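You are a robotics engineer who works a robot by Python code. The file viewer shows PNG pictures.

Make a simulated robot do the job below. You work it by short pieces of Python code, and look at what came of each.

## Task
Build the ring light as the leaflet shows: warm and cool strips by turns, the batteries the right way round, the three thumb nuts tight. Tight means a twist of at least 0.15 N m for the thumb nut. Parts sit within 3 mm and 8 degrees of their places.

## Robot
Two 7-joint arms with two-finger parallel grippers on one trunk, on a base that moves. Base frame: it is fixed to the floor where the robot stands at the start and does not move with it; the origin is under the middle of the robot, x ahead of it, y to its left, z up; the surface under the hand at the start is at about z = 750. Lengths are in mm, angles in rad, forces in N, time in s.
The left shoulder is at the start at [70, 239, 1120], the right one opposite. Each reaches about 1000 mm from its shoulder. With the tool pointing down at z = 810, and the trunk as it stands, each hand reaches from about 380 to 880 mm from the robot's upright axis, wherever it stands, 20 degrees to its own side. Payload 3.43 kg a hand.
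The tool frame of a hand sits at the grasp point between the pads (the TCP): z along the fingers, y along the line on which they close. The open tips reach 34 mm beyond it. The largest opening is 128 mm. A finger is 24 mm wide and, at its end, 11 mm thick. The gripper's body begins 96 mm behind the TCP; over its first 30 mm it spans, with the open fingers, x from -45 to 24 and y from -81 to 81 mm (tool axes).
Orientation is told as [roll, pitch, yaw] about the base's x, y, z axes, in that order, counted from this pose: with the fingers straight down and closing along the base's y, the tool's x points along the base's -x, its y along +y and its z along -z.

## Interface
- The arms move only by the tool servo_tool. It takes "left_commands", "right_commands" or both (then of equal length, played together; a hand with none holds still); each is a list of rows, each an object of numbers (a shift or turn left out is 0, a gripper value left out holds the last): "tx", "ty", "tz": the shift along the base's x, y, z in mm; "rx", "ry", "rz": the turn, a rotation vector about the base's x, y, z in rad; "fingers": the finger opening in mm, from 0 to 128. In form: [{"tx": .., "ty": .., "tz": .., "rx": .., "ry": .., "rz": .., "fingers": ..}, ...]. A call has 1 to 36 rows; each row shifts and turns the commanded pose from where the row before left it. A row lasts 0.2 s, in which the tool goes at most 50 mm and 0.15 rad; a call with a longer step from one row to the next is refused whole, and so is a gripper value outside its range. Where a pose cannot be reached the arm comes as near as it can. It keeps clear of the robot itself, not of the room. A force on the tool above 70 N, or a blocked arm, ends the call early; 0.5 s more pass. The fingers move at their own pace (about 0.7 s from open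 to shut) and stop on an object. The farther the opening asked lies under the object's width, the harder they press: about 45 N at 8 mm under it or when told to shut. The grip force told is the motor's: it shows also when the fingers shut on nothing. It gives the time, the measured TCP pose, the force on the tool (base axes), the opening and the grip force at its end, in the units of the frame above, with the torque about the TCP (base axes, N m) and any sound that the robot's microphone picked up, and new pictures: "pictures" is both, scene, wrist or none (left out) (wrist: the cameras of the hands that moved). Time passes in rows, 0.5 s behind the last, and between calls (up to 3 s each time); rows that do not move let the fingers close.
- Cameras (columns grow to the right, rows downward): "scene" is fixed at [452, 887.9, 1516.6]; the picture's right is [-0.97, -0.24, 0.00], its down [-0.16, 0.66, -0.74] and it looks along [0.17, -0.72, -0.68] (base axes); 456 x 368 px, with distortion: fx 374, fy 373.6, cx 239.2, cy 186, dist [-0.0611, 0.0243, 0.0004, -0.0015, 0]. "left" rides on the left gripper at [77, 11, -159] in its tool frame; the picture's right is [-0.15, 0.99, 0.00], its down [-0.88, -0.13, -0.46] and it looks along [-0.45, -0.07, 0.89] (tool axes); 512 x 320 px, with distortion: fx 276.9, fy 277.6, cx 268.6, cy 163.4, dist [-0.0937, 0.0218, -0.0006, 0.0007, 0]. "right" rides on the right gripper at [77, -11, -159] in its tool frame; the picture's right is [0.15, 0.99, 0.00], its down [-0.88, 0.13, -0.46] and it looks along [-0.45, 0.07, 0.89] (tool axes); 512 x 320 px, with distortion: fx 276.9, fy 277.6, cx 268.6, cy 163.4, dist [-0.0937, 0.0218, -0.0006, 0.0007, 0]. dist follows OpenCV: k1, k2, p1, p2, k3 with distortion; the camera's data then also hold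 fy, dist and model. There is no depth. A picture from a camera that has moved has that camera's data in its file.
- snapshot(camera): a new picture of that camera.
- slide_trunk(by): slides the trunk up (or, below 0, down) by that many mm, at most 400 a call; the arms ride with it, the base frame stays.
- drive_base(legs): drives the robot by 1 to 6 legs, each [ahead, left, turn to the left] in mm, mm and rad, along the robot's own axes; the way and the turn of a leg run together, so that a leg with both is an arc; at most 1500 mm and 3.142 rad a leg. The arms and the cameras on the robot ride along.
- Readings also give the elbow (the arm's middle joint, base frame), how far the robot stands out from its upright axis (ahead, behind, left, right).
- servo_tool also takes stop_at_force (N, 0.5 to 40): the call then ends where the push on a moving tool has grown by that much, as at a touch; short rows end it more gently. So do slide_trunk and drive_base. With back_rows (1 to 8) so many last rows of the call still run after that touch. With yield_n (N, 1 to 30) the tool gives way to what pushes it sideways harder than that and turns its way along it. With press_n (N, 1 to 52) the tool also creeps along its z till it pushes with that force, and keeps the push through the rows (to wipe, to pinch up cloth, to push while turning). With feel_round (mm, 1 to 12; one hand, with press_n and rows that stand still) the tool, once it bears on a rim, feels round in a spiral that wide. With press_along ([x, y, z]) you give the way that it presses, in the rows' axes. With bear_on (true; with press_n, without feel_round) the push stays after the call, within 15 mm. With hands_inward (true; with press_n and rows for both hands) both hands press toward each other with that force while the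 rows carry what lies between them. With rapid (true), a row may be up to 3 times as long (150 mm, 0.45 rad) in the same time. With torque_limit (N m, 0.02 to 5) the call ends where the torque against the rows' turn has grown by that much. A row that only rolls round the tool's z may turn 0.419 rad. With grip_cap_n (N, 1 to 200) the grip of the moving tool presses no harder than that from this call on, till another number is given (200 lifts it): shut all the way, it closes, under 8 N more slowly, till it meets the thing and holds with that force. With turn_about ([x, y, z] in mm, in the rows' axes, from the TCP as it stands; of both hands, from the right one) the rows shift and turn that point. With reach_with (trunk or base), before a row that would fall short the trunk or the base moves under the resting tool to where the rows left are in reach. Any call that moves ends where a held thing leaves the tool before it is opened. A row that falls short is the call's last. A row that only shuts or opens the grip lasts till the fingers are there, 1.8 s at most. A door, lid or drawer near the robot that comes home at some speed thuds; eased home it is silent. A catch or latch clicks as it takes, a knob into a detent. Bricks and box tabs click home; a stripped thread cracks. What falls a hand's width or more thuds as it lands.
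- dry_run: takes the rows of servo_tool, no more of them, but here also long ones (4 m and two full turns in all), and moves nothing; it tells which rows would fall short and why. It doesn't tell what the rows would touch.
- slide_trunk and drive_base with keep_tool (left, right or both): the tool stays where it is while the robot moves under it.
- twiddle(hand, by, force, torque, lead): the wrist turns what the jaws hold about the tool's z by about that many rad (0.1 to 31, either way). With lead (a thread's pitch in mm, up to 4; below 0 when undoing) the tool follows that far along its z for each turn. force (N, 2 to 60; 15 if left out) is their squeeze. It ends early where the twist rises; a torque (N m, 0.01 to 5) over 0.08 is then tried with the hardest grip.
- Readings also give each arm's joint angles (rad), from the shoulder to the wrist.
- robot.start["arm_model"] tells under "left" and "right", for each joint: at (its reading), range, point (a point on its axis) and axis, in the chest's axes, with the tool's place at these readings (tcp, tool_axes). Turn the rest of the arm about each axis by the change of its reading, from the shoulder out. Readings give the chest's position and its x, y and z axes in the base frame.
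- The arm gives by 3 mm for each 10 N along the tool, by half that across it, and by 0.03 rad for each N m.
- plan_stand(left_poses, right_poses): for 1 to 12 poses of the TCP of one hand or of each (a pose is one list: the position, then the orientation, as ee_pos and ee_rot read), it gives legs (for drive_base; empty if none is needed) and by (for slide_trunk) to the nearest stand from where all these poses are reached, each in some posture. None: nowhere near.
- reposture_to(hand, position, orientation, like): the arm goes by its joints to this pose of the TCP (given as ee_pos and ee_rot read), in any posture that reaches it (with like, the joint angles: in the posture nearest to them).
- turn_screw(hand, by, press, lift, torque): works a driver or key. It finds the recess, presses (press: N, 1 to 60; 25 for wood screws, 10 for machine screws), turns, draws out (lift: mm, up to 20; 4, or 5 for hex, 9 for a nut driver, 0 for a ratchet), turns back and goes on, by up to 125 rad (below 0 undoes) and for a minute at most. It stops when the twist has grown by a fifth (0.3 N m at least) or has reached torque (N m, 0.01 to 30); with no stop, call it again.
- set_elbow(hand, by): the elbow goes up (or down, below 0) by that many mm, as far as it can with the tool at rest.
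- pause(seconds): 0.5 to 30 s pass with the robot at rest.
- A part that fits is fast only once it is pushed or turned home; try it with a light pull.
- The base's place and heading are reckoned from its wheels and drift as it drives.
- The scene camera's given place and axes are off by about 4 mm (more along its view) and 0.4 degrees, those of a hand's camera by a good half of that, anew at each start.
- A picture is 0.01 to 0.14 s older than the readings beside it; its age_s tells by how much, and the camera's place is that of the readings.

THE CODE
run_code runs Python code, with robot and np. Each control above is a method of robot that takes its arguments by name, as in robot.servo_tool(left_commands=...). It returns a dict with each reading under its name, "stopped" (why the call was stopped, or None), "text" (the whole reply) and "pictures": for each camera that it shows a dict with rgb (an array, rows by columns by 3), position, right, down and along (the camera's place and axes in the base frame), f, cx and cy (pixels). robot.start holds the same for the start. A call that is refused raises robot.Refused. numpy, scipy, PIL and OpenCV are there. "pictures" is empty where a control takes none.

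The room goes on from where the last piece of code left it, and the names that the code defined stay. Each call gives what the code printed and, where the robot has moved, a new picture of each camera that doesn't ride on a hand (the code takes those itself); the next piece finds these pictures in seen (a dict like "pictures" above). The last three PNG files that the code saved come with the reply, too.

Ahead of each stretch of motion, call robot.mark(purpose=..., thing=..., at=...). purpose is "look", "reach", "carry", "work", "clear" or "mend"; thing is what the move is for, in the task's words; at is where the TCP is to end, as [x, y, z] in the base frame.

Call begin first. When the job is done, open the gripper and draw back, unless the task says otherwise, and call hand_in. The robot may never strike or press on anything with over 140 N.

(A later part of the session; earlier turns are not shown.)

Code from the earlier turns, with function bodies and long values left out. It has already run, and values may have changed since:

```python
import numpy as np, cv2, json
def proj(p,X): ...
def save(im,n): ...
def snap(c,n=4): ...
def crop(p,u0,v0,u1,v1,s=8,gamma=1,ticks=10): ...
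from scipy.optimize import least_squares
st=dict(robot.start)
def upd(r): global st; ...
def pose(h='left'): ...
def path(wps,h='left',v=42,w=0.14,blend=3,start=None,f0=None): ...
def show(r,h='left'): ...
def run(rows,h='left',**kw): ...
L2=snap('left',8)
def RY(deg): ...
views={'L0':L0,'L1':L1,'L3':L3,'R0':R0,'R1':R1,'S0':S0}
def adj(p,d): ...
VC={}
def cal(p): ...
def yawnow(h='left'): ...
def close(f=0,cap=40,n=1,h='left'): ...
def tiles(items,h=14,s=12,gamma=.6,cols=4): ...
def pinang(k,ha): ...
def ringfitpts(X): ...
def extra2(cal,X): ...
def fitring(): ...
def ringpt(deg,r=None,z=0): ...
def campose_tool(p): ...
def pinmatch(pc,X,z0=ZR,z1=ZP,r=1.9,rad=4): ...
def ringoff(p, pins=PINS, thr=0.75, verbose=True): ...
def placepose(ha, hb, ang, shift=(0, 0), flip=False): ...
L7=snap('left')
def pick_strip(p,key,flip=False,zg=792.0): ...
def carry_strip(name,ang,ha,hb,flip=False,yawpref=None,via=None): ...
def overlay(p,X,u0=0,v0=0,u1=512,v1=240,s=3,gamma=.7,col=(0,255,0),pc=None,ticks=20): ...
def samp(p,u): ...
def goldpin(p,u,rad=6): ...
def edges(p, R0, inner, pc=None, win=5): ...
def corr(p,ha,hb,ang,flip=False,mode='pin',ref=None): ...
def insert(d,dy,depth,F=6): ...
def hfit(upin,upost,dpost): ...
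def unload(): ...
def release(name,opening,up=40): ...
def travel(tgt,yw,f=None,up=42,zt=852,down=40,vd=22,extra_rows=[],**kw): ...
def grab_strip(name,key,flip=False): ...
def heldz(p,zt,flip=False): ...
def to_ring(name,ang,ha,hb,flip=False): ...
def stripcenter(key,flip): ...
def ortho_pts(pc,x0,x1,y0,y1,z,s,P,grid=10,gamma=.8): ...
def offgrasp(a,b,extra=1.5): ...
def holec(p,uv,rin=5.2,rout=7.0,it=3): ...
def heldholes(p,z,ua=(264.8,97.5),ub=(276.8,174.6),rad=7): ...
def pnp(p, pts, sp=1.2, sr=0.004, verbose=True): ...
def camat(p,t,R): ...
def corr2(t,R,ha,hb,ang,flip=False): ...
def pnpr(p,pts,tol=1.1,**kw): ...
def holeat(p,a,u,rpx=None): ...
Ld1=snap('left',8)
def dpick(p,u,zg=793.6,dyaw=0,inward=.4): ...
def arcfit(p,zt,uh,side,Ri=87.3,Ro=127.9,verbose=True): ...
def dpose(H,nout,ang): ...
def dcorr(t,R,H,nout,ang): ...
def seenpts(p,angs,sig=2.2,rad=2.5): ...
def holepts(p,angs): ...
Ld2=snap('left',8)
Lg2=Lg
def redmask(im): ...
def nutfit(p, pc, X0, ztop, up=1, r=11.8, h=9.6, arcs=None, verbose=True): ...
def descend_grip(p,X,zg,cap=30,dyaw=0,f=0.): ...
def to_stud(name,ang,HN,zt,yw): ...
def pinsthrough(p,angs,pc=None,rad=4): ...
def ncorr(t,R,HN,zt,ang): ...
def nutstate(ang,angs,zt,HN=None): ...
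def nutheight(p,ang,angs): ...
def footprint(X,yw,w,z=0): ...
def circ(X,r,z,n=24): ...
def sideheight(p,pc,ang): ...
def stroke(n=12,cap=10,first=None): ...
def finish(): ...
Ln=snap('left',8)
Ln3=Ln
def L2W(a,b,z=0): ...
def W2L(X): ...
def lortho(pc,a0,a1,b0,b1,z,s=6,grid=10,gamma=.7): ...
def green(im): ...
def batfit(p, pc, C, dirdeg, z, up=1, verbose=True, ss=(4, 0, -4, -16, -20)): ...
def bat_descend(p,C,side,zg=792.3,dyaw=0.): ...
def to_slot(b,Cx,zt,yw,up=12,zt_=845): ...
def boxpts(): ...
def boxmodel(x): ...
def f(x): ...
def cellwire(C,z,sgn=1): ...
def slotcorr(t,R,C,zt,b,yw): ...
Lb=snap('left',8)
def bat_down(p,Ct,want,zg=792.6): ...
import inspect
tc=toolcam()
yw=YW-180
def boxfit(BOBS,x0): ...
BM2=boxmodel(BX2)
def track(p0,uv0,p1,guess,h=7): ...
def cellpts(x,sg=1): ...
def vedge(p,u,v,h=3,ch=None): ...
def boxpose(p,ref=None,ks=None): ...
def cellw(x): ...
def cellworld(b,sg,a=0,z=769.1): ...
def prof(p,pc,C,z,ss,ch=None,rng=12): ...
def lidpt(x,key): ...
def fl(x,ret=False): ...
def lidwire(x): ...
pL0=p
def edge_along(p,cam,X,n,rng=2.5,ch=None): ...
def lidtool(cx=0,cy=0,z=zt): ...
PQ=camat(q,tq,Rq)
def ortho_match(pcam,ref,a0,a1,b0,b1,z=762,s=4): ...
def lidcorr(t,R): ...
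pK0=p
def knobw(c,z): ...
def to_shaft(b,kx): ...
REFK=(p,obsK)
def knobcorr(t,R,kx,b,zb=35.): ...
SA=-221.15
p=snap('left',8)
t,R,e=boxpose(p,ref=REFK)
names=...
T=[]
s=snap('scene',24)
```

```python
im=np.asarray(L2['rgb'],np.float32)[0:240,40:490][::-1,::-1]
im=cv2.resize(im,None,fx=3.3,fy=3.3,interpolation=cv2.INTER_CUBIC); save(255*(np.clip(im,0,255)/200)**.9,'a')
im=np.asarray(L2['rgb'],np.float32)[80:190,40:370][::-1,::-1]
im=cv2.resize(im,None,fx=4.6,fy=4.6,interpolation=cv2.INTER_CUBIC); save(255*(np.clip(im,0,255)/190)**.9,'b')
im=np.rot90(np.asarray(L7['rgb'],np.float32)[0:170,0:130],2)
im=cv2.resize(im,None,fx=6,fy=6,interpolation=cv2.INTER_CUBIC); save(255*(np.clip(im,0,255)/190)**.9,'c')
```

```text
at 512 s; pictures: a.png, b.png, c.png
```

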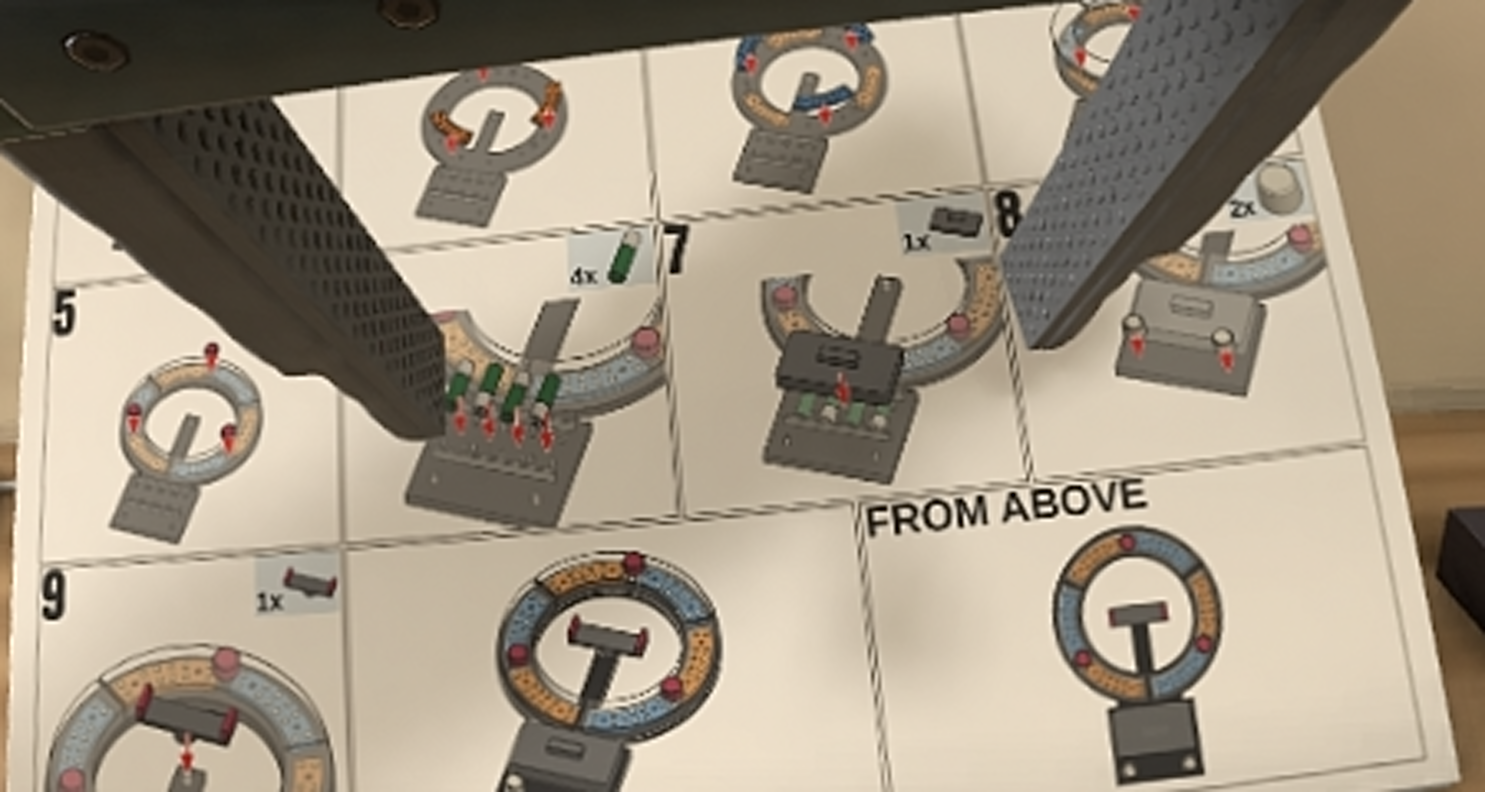

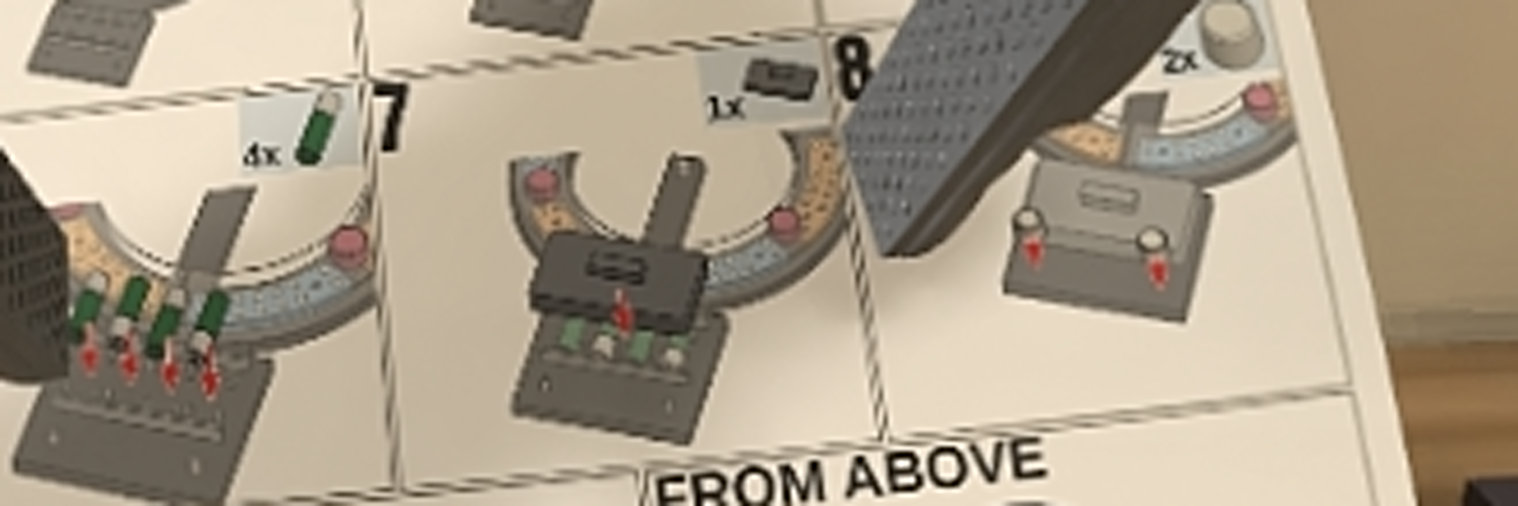

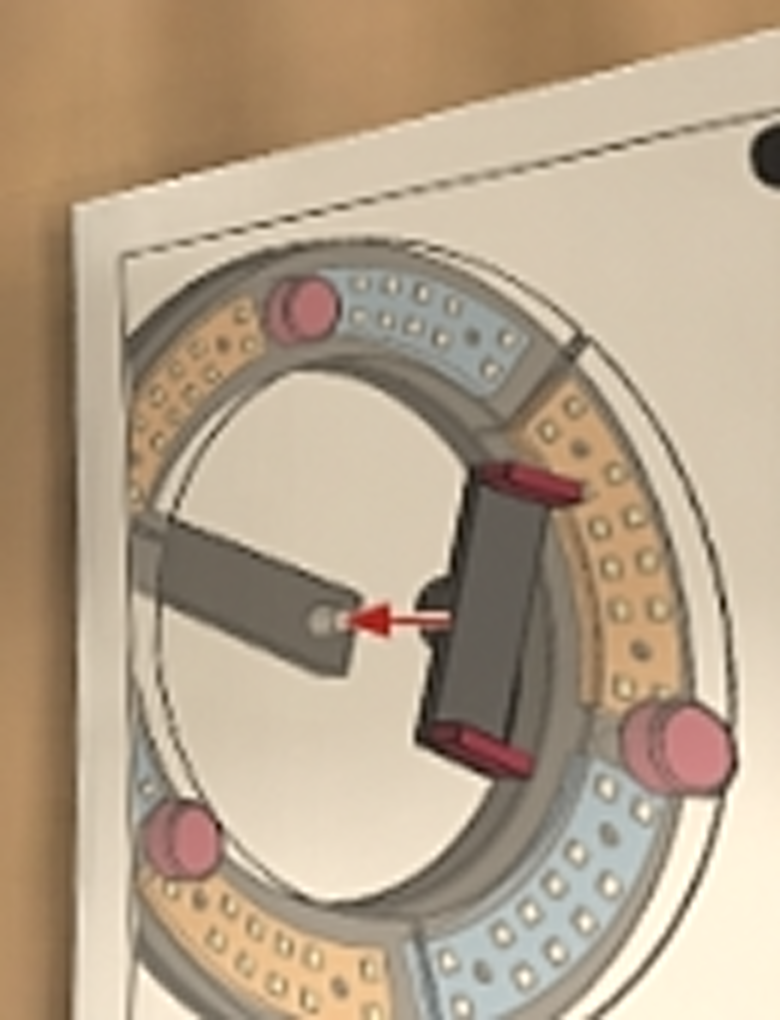

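```python
r=release('first knob',33)
KN2=np.array([438.0,-142.2])
robot.mark(purpose='reach',thing='second knob',at=[*KN2,794])
r=travel([*KN2,813],yw,up=22,zt=845,down=18,vd=14)
p=snap('left',8); pc=cal(p); pK4=p
save(overlay(p,np.r_[circ(KN2,9.3,767),circ(KN2,10.5,766),circ(KN2,11.3,753.7)],225,95,305,160,12,col=(255,0,0),ticks=10),'a')
s=snap('scene',12); save(crop(s,205,265,305,350,10,.7),'b')
```

```text
t 513.4 stop None | pos [482.1, 512.3, 796.7] rot [0.0, -0.008, -0.108] F [1.4, -0.7, 2.2] M [0.0, 0.01, 0.0] w 33.0 g 0.0
   >> left joints allow a turn about the tool's z of: [0.349, -5.585]
t 517.8 stop None | pos [437.2, -143.5, 811.2] rot [-0.005, 0.004, -0.122] F [-0.1, -1.5, 0.6] M [0.01, 0.01, 0.01] w 33.0 g 0.1
   >> left joints allow a turn about the tool's z of: [1.745, -4.189]
at 518 s; pictures: scene, a.png, b.png
```

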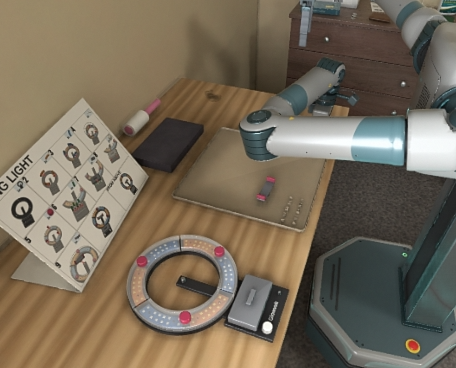

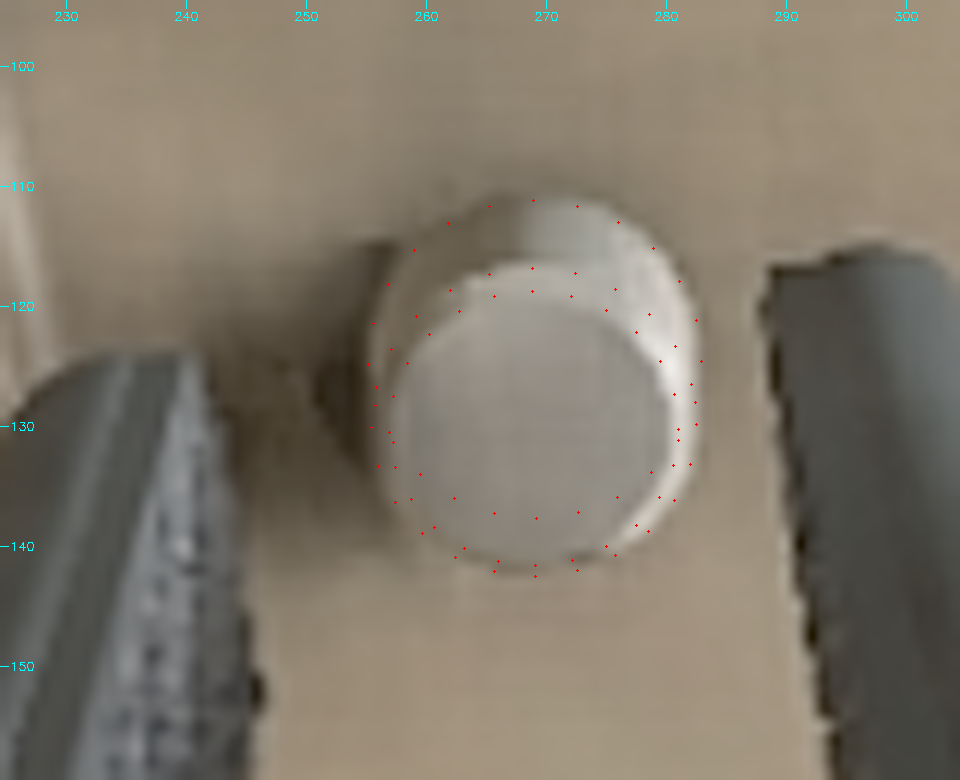

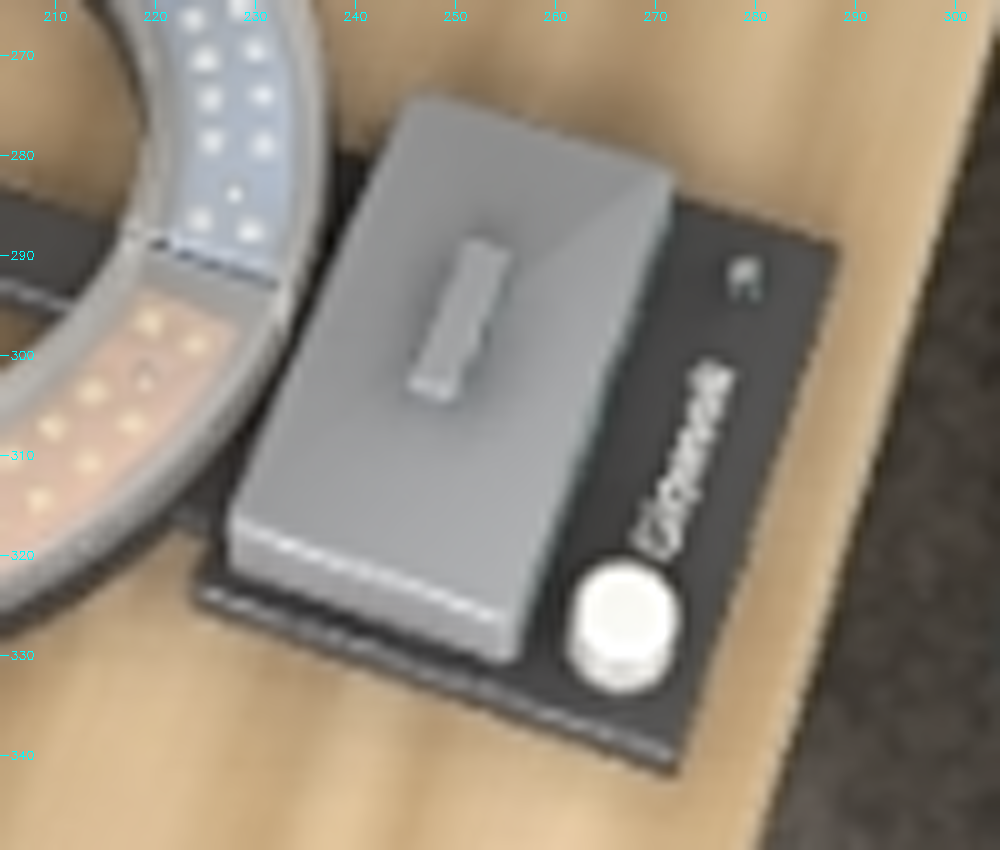

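```python
r=descend_grip(p,[438.4,-142.4],794.5,cap=45)
p=snap('left',8); pK5=p; print(campose_tool(p)[0])
zk2=(campose_tool(p)[0][2]+pose()[0][2])/2-767; print('top in tool z',zk2)
if 18<st['left_grip_width']<24:
    robot.mark(purpose='carry',thing='second knob',at=list(L2W(-221.3,-45.7,801)))
    r=run([dict(tz=6.),dict(tz=12.),dict(tz=16.)])
p=snap('left',8); pK6=p
save(np.hstack([overlay(q_,knobw([0,0],zk2),240,110,295,170,10,pc=tc,col=(255,0,0),ticks=10) for q_ in(pK5,pK6)]),'a')
```

```text
pick [0.38 1.29] -17.1
t 519.4 stop None | pos [438.9, -141.9, 795.8] rot [-0.005, 0.004, -0.122] F [-0.8, -0.3, -0.5] M [-0.02, -0.02, 0.0] w 20.0 g 44.8
   >> left joints allow a turn about the tool's z of: [1.745, -4.363]
[ 438.78419034 -143.00678317  797.00457988]
top in tool z 29.40228993919709
t 520.5 stop None | pos [438.5, -141.5, 829.3] rot [-0.005, 0.004, -0.122] F [-0.8, -0.6, 0.4] M [-0.01, -0.03, -0.05] w 20.0 g 44.9
   >> left joints allow a turn about the tool's z of: [1.745, -4.189]
at 520 s; pictures: scene, a.png
```

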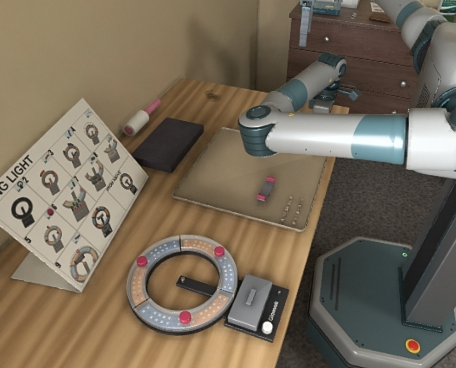

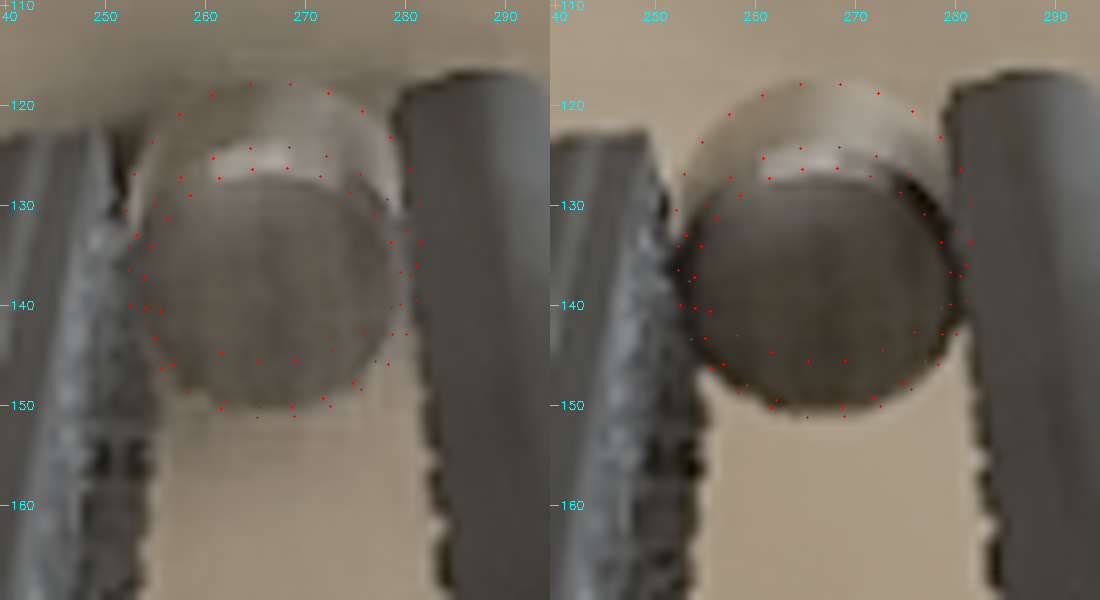

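```python
SH=np.array([-2.2,-3.,0])
pos=L2W(-221.4+.7,-45.65)[:2]+SH[:2]
r=travel([*pos,819.],yw,up=8,zt=842,down=14,vd=12)
p=snap('left',8); pc=cal(p); pK7=p
save(overlay(p,[v+SH for v in BM2.values()],200,60,440,230,5),'a')
print({k:proj(pc,BM2[k]+SH).round(1) for k in('CnL','CnR','SR','T1','T2')})
```

```text
t 523.1 stop None | pos [458.0, 184.8, 841.3] rot [0.003, 0.006, -0.122] F [-0.1, -0.9, 0.1] M [-0.04, 0.01, 0.02] w 20.0 g 44.8
   >> left hand out of reach, approached as far as the arm can: row 10 (row 10: joint 4 at its end (1 is at the shoulder); short by 32.0 mm and 0.0 rad)
   >> left joints allow a turn about the tool's z of: [1.396, -4.538]
{'CnL': array([676.1,  23.5]), 'CnR': array([512.1,  47.6]), 'SR': array([537.,  69.]), 'T1': array([599.8,  58.4]), 'T2': array([559.5,  63.9])}
at 523 s; pictures: scene, a.png
```

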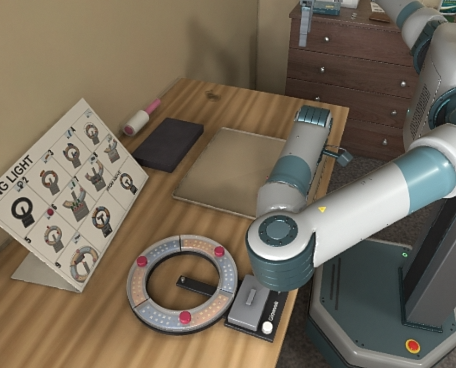

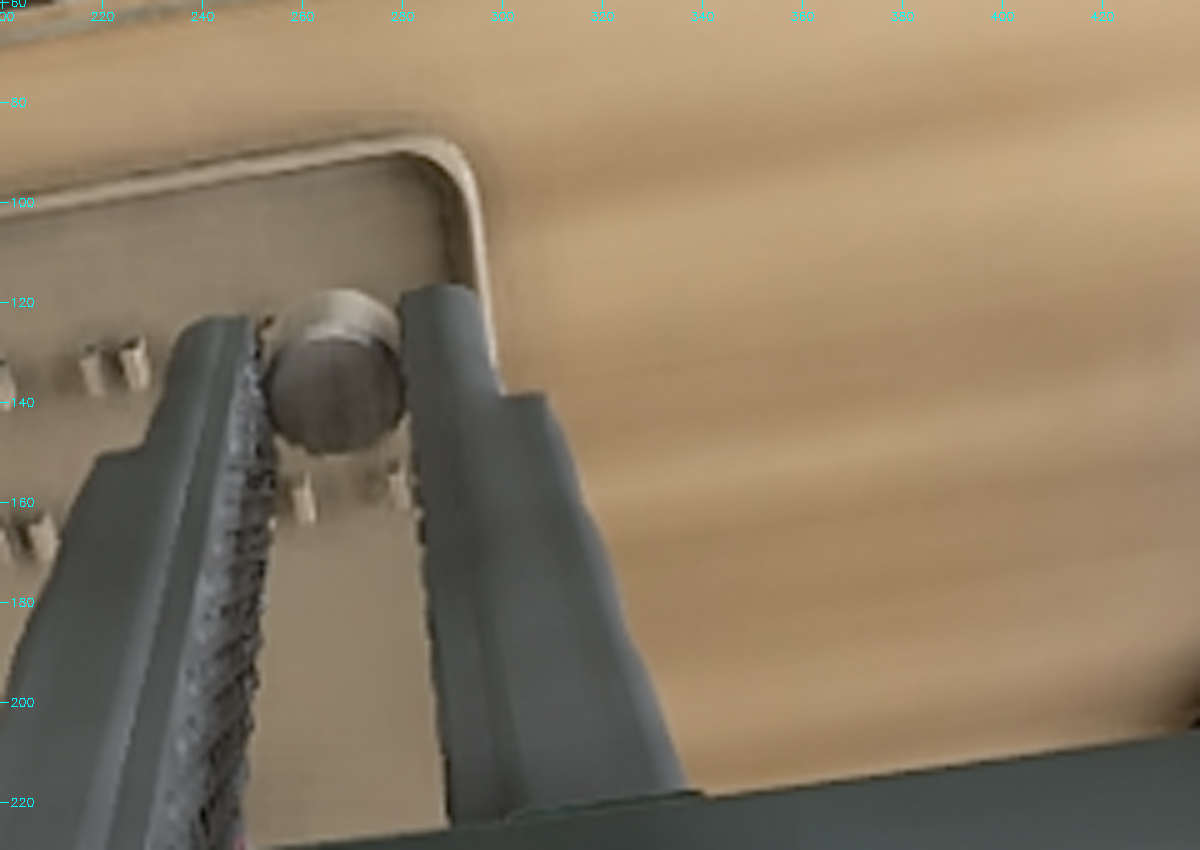

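```python
rows=path([([482,225,840],None,None),([484,320,838],None,None),([pos[0]+2,pos[1]-12,835],RY(yw),None),([*pos,830],None,None),([*pos,819],None,None,12)],blend=2)
dr=robot.dry_run(left_commands=rows); print(dr['text'][:400])
if 'short' not in dr['text'] or 'no row' in dr['text']:
    r=run(rows)
    p=snap('left',8); pc=cal(p); pK7=p
    save(overlay(p,[v+SH for v in BM2.values()],200,60,440,230,5),'a')
    print({k:proj(pc,BM2[k]+SH).round(1) for k in('CnL','CnR','SR','T1','T2')})
```

```text
every row is in reach
t 525.3 stop None | pos [475.2, 417.0, 821.7] rot [-0.002, -0.002, -0.13] F [0.5, 0.4, -0.3] M [0.02, 0.0, 0.02] w 20.0 g 44.9
   >> left joints allow a turn about the tool's z of: [0.524, -5.236]
{'CnL': array([403.5,  78.2]), 'CnR': array([238.4, 102.4]), 'SR': array([265.8, 124.4]), 'T1': array([344.4, 109.7]), 'T2': array([300.8, 116. ])}
at 525 s; pictures: scene, a.png
```

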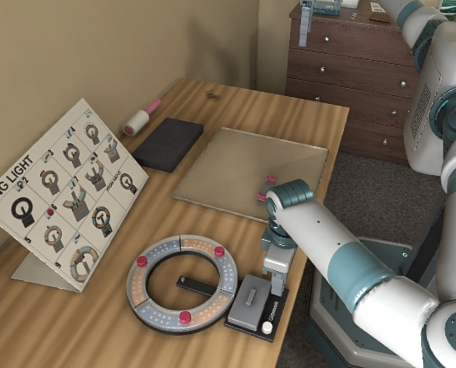

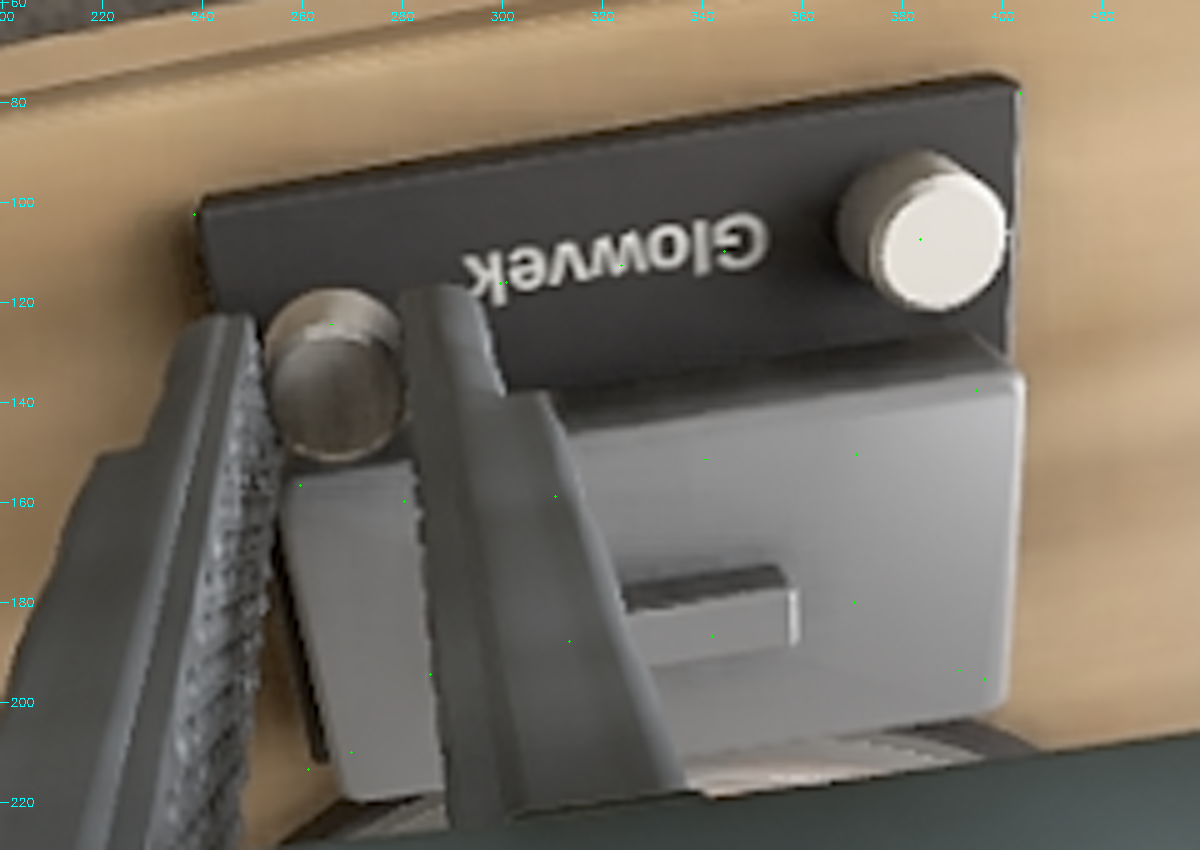

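```python
def shifted(c,S): 
    q_=dict(c); q_['position']=c['position']-S; return q_
Ta2=ortho_match(shifted(pc,SH),PQ,-228,-214,8,27); Tb2=ortho_match(shifted(pc,SH),PQ,-228,-214,-15,4); print(Ta2[2:],Tb2[2:])
save(np.vstack([tiles([(p,proj(pc,BM2[k]+SH)) for k in['CnL','CnR','CfR']]+[(p,(403,135))],h=10,s=14)]),'a')
save(overlay(p,knobw([0,0],zk2),240,110,295,170,14,pc=tc,col=(255,0,0),ticks=10),'b')
```

```text
(array([-0.9 ,  0.51]), np.float32(0.04)) (array([-0.71,  0.54]), np.float32(0.02))
at 525 s; pictures: a.png, b.png
```

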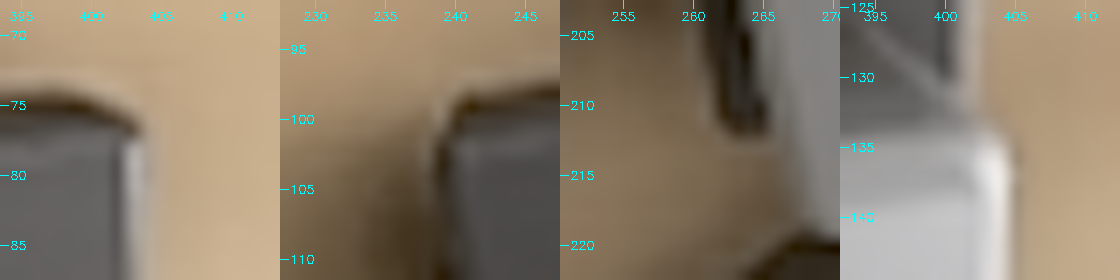

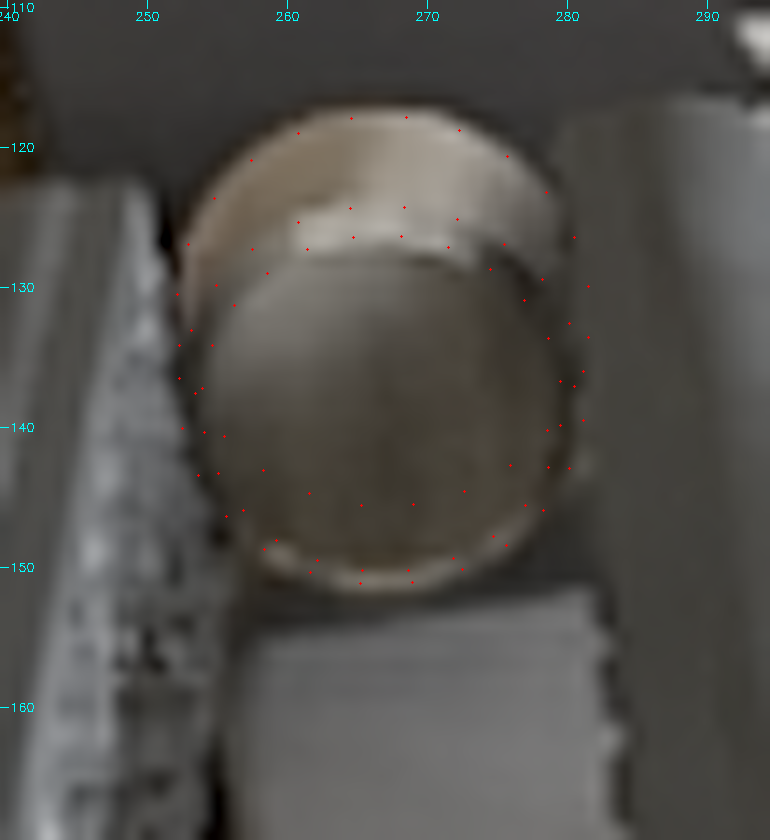

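```python
BM2['Ta2']=Ta2[0];BM2['Tb2']=Tb2[0]
def boxpnp(p,o,**kw):
    t,R,e=pnpr(p,[(BM2[k]+SH,np.array(v),.4) for k,v in o.items()],tol=2,**kw); return t-SH,R
def boxpose(p,ref,ks=None):
    q,ob=ref; qc=cal(q); pc=cal(p); o={}
    for k in ks or ob:
        u,c=track(q,ob[k],p,np.array(ob[k])+proj(pc,BM2[k]+SH)-proj(qc,BM2[k]+SH))
        if c<.3: o[k]=u
    return boxpnp(p,o,sp=2.)+(0,)
obsK2=dict(CnL=(403.4,77.2),CnR=(238.7,101.5),CfR=(261.8,212.5),Ta2=Ta2[1],Tb2=Tb2[1]); REFK2=(p,obsK2)
t,R=boxpnp(p,obsK2,sp=2.); d,zc=knobcorr(t,R,0,-45.65,42.7); print(d)
pcx=camat(p,t,R); c=L2W(SA,45.6)
save(overlay(p,np.r_[circ(c,9.3,775.3),circ(c,10.5,774.3),circ(c,11.3,762)],355,80,410,130,16,pc=pcx,col=(255,0,0),ticks=10),'a')
```

```text
pnp [ 0.42 -0.57  0.66] [ 0.0009 -0.0003 -0.001 ] res [[0.3, -0.1], [0.2, -0.0], [-0.0, 0.0], [-0.3, 0.2], [-0.2, -0.0]]
knob off (a,b) [ 4.48 -0.34] foot z 777.3
[-4.40215755  0.89224421]
at 525 s; pictures: a.png
```

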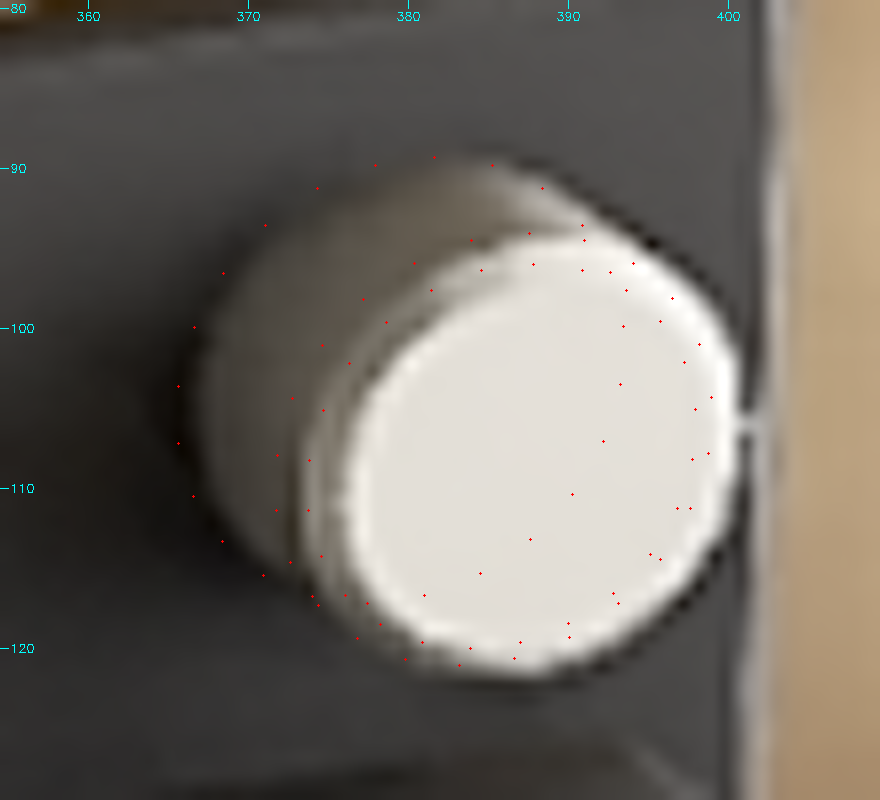

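```python
def ab(da,db): return (L2W(da,db)-L2W(0,0))[:2]
dd=ab(-3.6,.35)
r=run([dict(tx=dd[0]*.6,ty=dd[1]*.6,tz=-1.5),dict(tx=dd[0]*.4,ty=dd[1]*.4,tz=-1.5)])
p=snap('left',8); t,R,e=boxpose(p,REFK2); d,zc=knobcorr(t,R,0,-45.65,42.7); print(d)
```

```text
t 526.1 stop None | pos [470.1, 416.9, 816.8] rot [-0.002, -0.002, -0.13] F [1.2, -0.2, -0.2] M [-0.01, -0.01, 0.03] w 20.0 g 45.1
   >> left joints allow a turn about the tool's z of: [0.524, -5.236]
pnp [ 0.54  0.25 -1.33] [ 0.0002 -0.0006 -0.0008] res [[0.1, -0.0], [0.3, -0.1], [-0.0, 0.1], [-0.2, 0.1], [-0.2, -0.1]]
knob off (a,b) [ 0.75 -0.05] foot z 773.7
[-0.74318053  0.14152847]
at 526 s; pictures: scene
```

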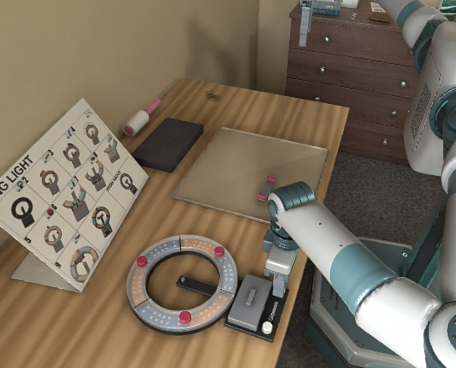

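```python
r=run([dict(tz=-2.5)]*6,stop_at_force=6)
p=snap('left',8); t,R,e=boxpose(p,REFK2); d,zc=knobcorr(t,R,0,-45.65,42.7); print(d)
save(overlay(p,knobw([0,0],zk2),225,90,320,170,10,pc=tc,col=(255,0,0),ticks=10),'b')
```

```text
t 527.3 stop stopped in row 4 (left hand): the force on the tool changed by as much as was asked; the commanded pose now lies on the row's line, as far along as the tool got | pos [470.0, 417.5, 812.1] rot [-0.002, -0.002, -0.13] F [0.9, 0.5, -0.2] M [-0.02, 0.0, 0.01] w 20.0 g 45.2
   >> left joints allow a turn about the tool's z of: [0.524, -5.236]
   >> stopped in row 4 (left hand): the force on the tool changed by as much as was asked; the commanded pose now lies on the row's line, as far along as the tool got
pnp [ 1.33 -0.64 -0.32] [0.0002 0.0006 0.002 ] res [[0.1, -0.0], [-0.0, 0.2], [0.1, -0.1], [-0.1, 0.0], [-0.1, -0.1]]
knob off (a,b) [-0.18  0.23] foot z 769.7
[ 0.15213805 -0.25409086]
at 527 s; pictures: scene, b.png
```

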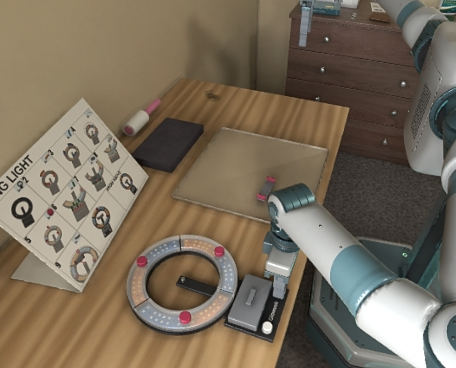

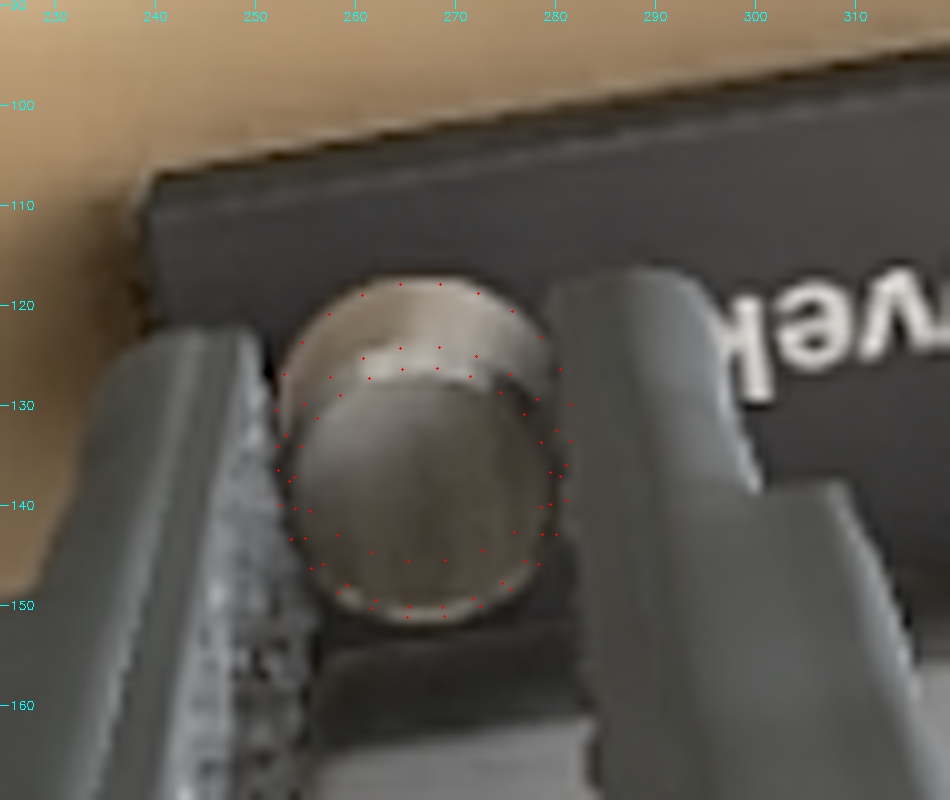

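```python
dd=ab(1.4,-.1)
r=run([dict(tx=dd[0],ty=dd[1],tz=.3),dict()]+[dict(tz=-2.2)]*6,stop_at_force=6)
p=snap('left',8); t,R,e=boxpose(p,REFK2); d,zc=knobcorr(t,R,0,-45.65,42.7); print(d)
save(overlay(p,knobw([0,0],zk2),225,90,320,170,10,pc=tc,col=(255,0,0),ticks=10),'b')
```

```text
t 529.6 stop stopped in row 8 (left hand): the force on the tool changed by as much as was asked; the commanded pose now lies on the row's line, as far along as the tool got | pos [471.6, 416.8, 802.9] rot [-0.004, -0.001, -0.13] F [1.2, 0.9, 0.7] M [-0.01, 0.05, 0.02] w 20.0 g 44.8
   >> left joints allow a turn about the tool's z of: [0.524, -5.236]
   >> heard: snap
   >> stopped in row 8 (left hand): the force on the tool changed by as much as was asked; the commanded pose now lies on the row's line, as far along as the tool got
pnp [-0.37 -0.9  -0.26] [ 0.0008  0.0003 -0.0004] res [[0.2, 0.1], [0.2, 0.1], [-0.2, -0.0], [-0.2, -0.2]]
knob off (a,b) [ 2.17 -0.23] foot z 760.3
[-2.12407334  0.49422665]
at 530 s; pictures: scene, b.png
```

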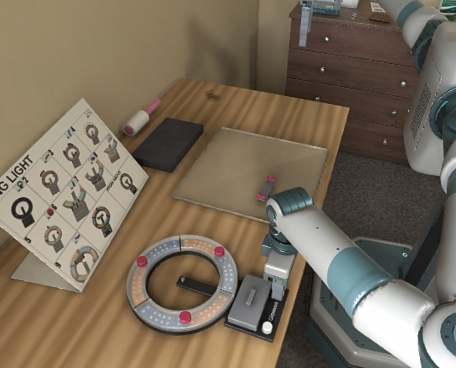

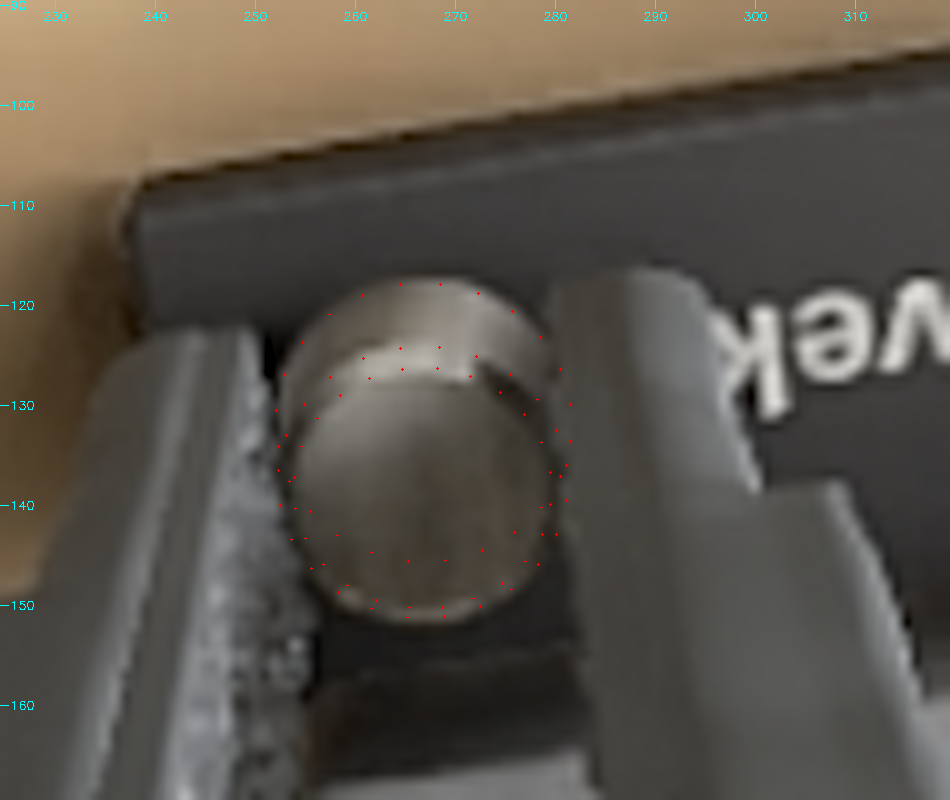

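```python
r=release('second knob',40)
cands={'Ln':Ln,'Ld1':Ld1,'Lg2':Lg2,'Ld2':Ld2,'L16':views['L16'],'Ln3':Ln3,'Lb':Lb,'pL0':pL0,'pK0':pK0}
T=[]
for n,q_ in cands.items():
    u=proj(cal(q_),[566,90,772]); print(n,np.round(q_['position']),u.round())
s=snap('scene',12)
save(crop(Ln,50,65,200,150,8,.65),'a'); save(crop(Ld2,400,50,512,220,6,.65),'b'); save(crop(s,245,165,290,210,18,.8,ticks=5),'c')
```

```text
t 530.1 stop None | pos [471.4, 417.3, 803.1] rot [-0.004, -0.001, -0.13] F [-0.1, 0.9, -1.0] M [0.03, 0.0, 0.0] w 40.2 g 0.1
   >> left joints allow a turn about the tool's z of: [0.524, -5.236]
Ln [594. -59. 980.] [ 91. 108.]
Ld1 [668. 134. 973.] [153. 125.]
Lg2 [694. -21. 951.] [477. 141.]
Ld2 [694. -22. 975.] [459. 132.]
L16 [613. 109. 985.] [312.  77.]
Ln3 [594. -59. 980.] [ 91. 108.]
Lb [552. 131. 966.] [327. -21.]
pL0 [441. -74. 990.] [188. 233.]
pK0 [368. -73. 971.] [496. 205.]
at 530 s; pictures: scene, a.png, b.png, c.png
```

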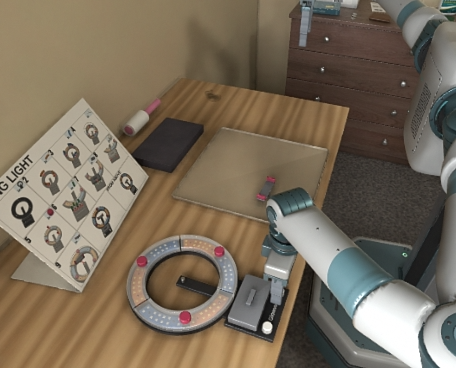

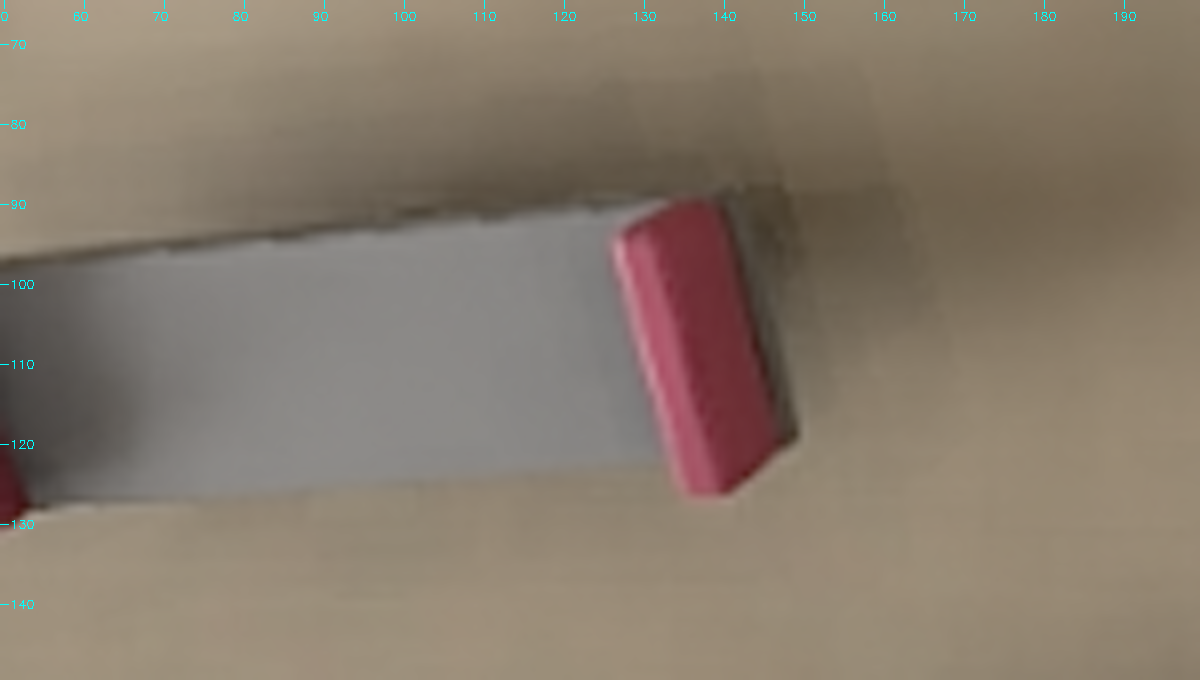

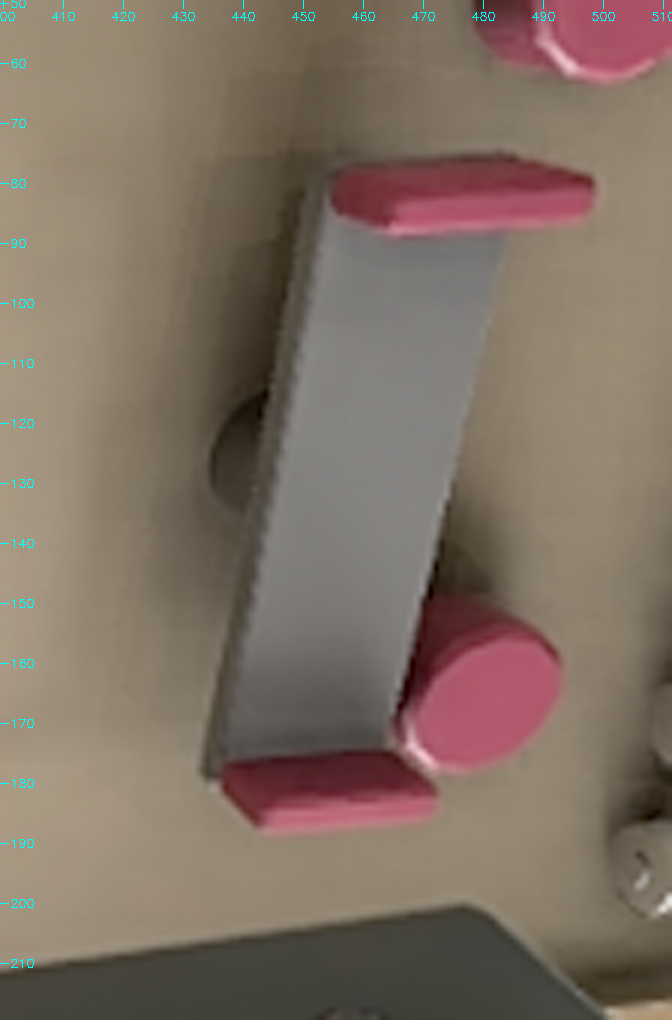

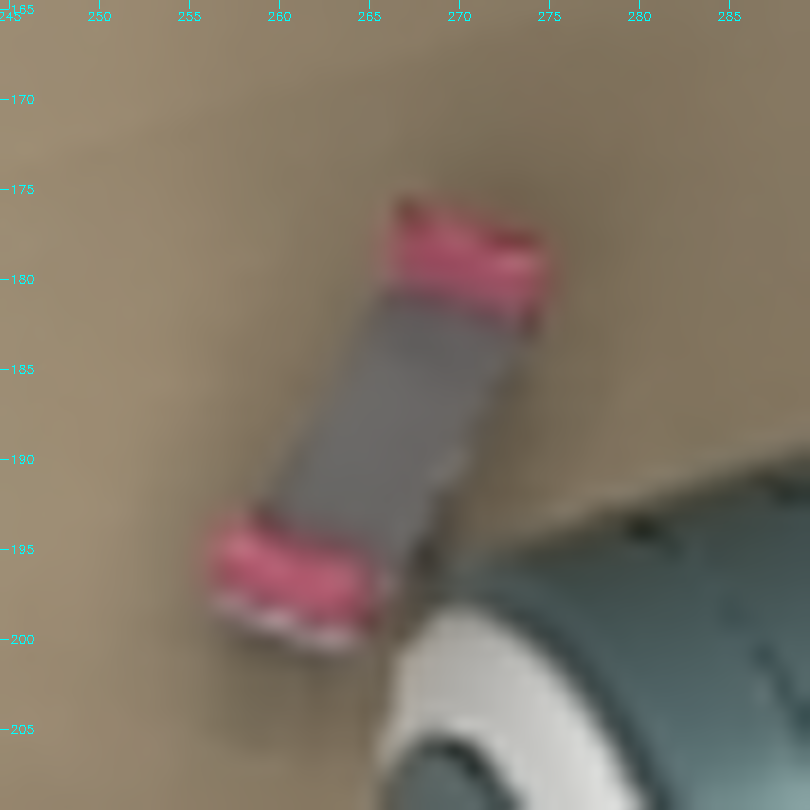

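```python
def clpt(x,key):
    cx,cy,th,W,L,zb,zt,zj,tj=x; k,sx,sy=key
    l,z={'jo':(L,zj),'ji':(L-tj,zj),'to':(L,zt),'ti':(L-tj,zt),'bo':(L,zb)}[k]
    c,s=np.cos(np.radians(th)),np.sin(np.radians(th)); return np.array([cx+c*sx*W-s*sy*l,cy+s*sx*W+c*sy*l,z])
CO={'Ln':{('ji',1,-1):(125.7,94.3),('jo',1,-1):(129.7,93),('ji',-1,-1):(134.5,126.7),('jo',-1,-1):(139.5,126.5),('to',1,-1):(138.5,89.5),('to',-1,-1):(147,120.5),('bo',1,-1):(141.5,88.3),('bo',-1,-1):(149.3,119),('ti',-1,1):(53.5,128)},
    'Ld2':{('ji',1,-1):(464,88.5),('ji',-1,-1):(498,86),('jo',-1,-1):(499,80),('to',1,-1):(455,78),('to',-1,-1):(484,75.5),('jo',1,1):(443.5,188.5),('jo',-1,1):(472,185),('ti',1,1):(437,177),('ti',-1,1):(464,174),('bo',1,-1):(451,77),('bo',1,1):(433,179)}}
CV={'Ln':cal(Ln),'Ld2':cal(Ld2)}
def fc(x,ret=False):
    o=[]
    for i,k in enumerate(CO):
        q_=dict(CV[k]); q_['position']=q_['position']+x[9+3*i:12+3*i]
        e=proj(q_,[clpt(x[:9],n) for n in CO[k]])-np.array(list(CO[k].values())); o+=[e.ravel()/.6,x[9+3*i:12+3*i]/1.2]
        if ret: print(k,x[9+3*i:12+3*i].round(1),e.round(1).tolist())
    return np.concatenate(o)
s_=least_squares(fc,np.r_[566,90,-9,12,42,767,772,787,4,np.zeros(6)]); CX=s_.x[:9]; print(CX.round(2)); fc(s_.x,True)
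def clwire(x):
    P=[]
    def seg(a,b):
        a=clpt(x,a);b=clpt(x,b); P.extend(np.linspace(a,b,max(2,int(np.linalg.norm(a-b)/3))))
    for sx in(1,-1):
        seg(('ti',sx,1),('ti',sx,-1)); seg(('bo',sx,1),('bo',sx,-1))
        for sy in(1,-1): seg(('jo',sx,sy),('bo',sx,sy)); seg(('ji',sx,sy),('ti',sx,sy))
    for sy in(1,-1):
        for k in('jo','ji','ti','bo'): seg((k,1,sy),(k,-1,sy))
    return np.array(P)
save(overlay(Ld2,np.r_[clwire(CX),circ(CX,11,753.7)],420,60,512,200,7,ticks=10),'a')
S_=dict(VC['S0']); S_['rgb']=s['rgb']
save(overlay(s,clwire(CX),245,165,290,210,18,.8,pc=S_,ticks=5),'b')
```

```text
[564.69  91.08  -8.79  12.25  43.51 766.84 771.   784.55   4.22]
Ln [ 0.  -0.1 -0.4] [[-0.5, -0.1], [1.1, 0.6], [-0.0, -0.1], [0.3, -0.4], [0.2, -0.1], [-0.2, -0.2], [-0.5, -0.1], [-0.4, -0.3], [0.0, 0.6]]
Ld2 [-0.   0.1  0.4] [[0.5, -0.4], [-0.6, -0.4], [-0.1, -0.5], [-0.8, 0.4], [1.6, 0.6], [0.4, 0.3], [0.1, 1.1], [-0.6, -0.6], [-0.5, -0.2], [-0.1, 0.4], [0.1, -0.8]]
at 530 s; pictures: a.png, b.png
```

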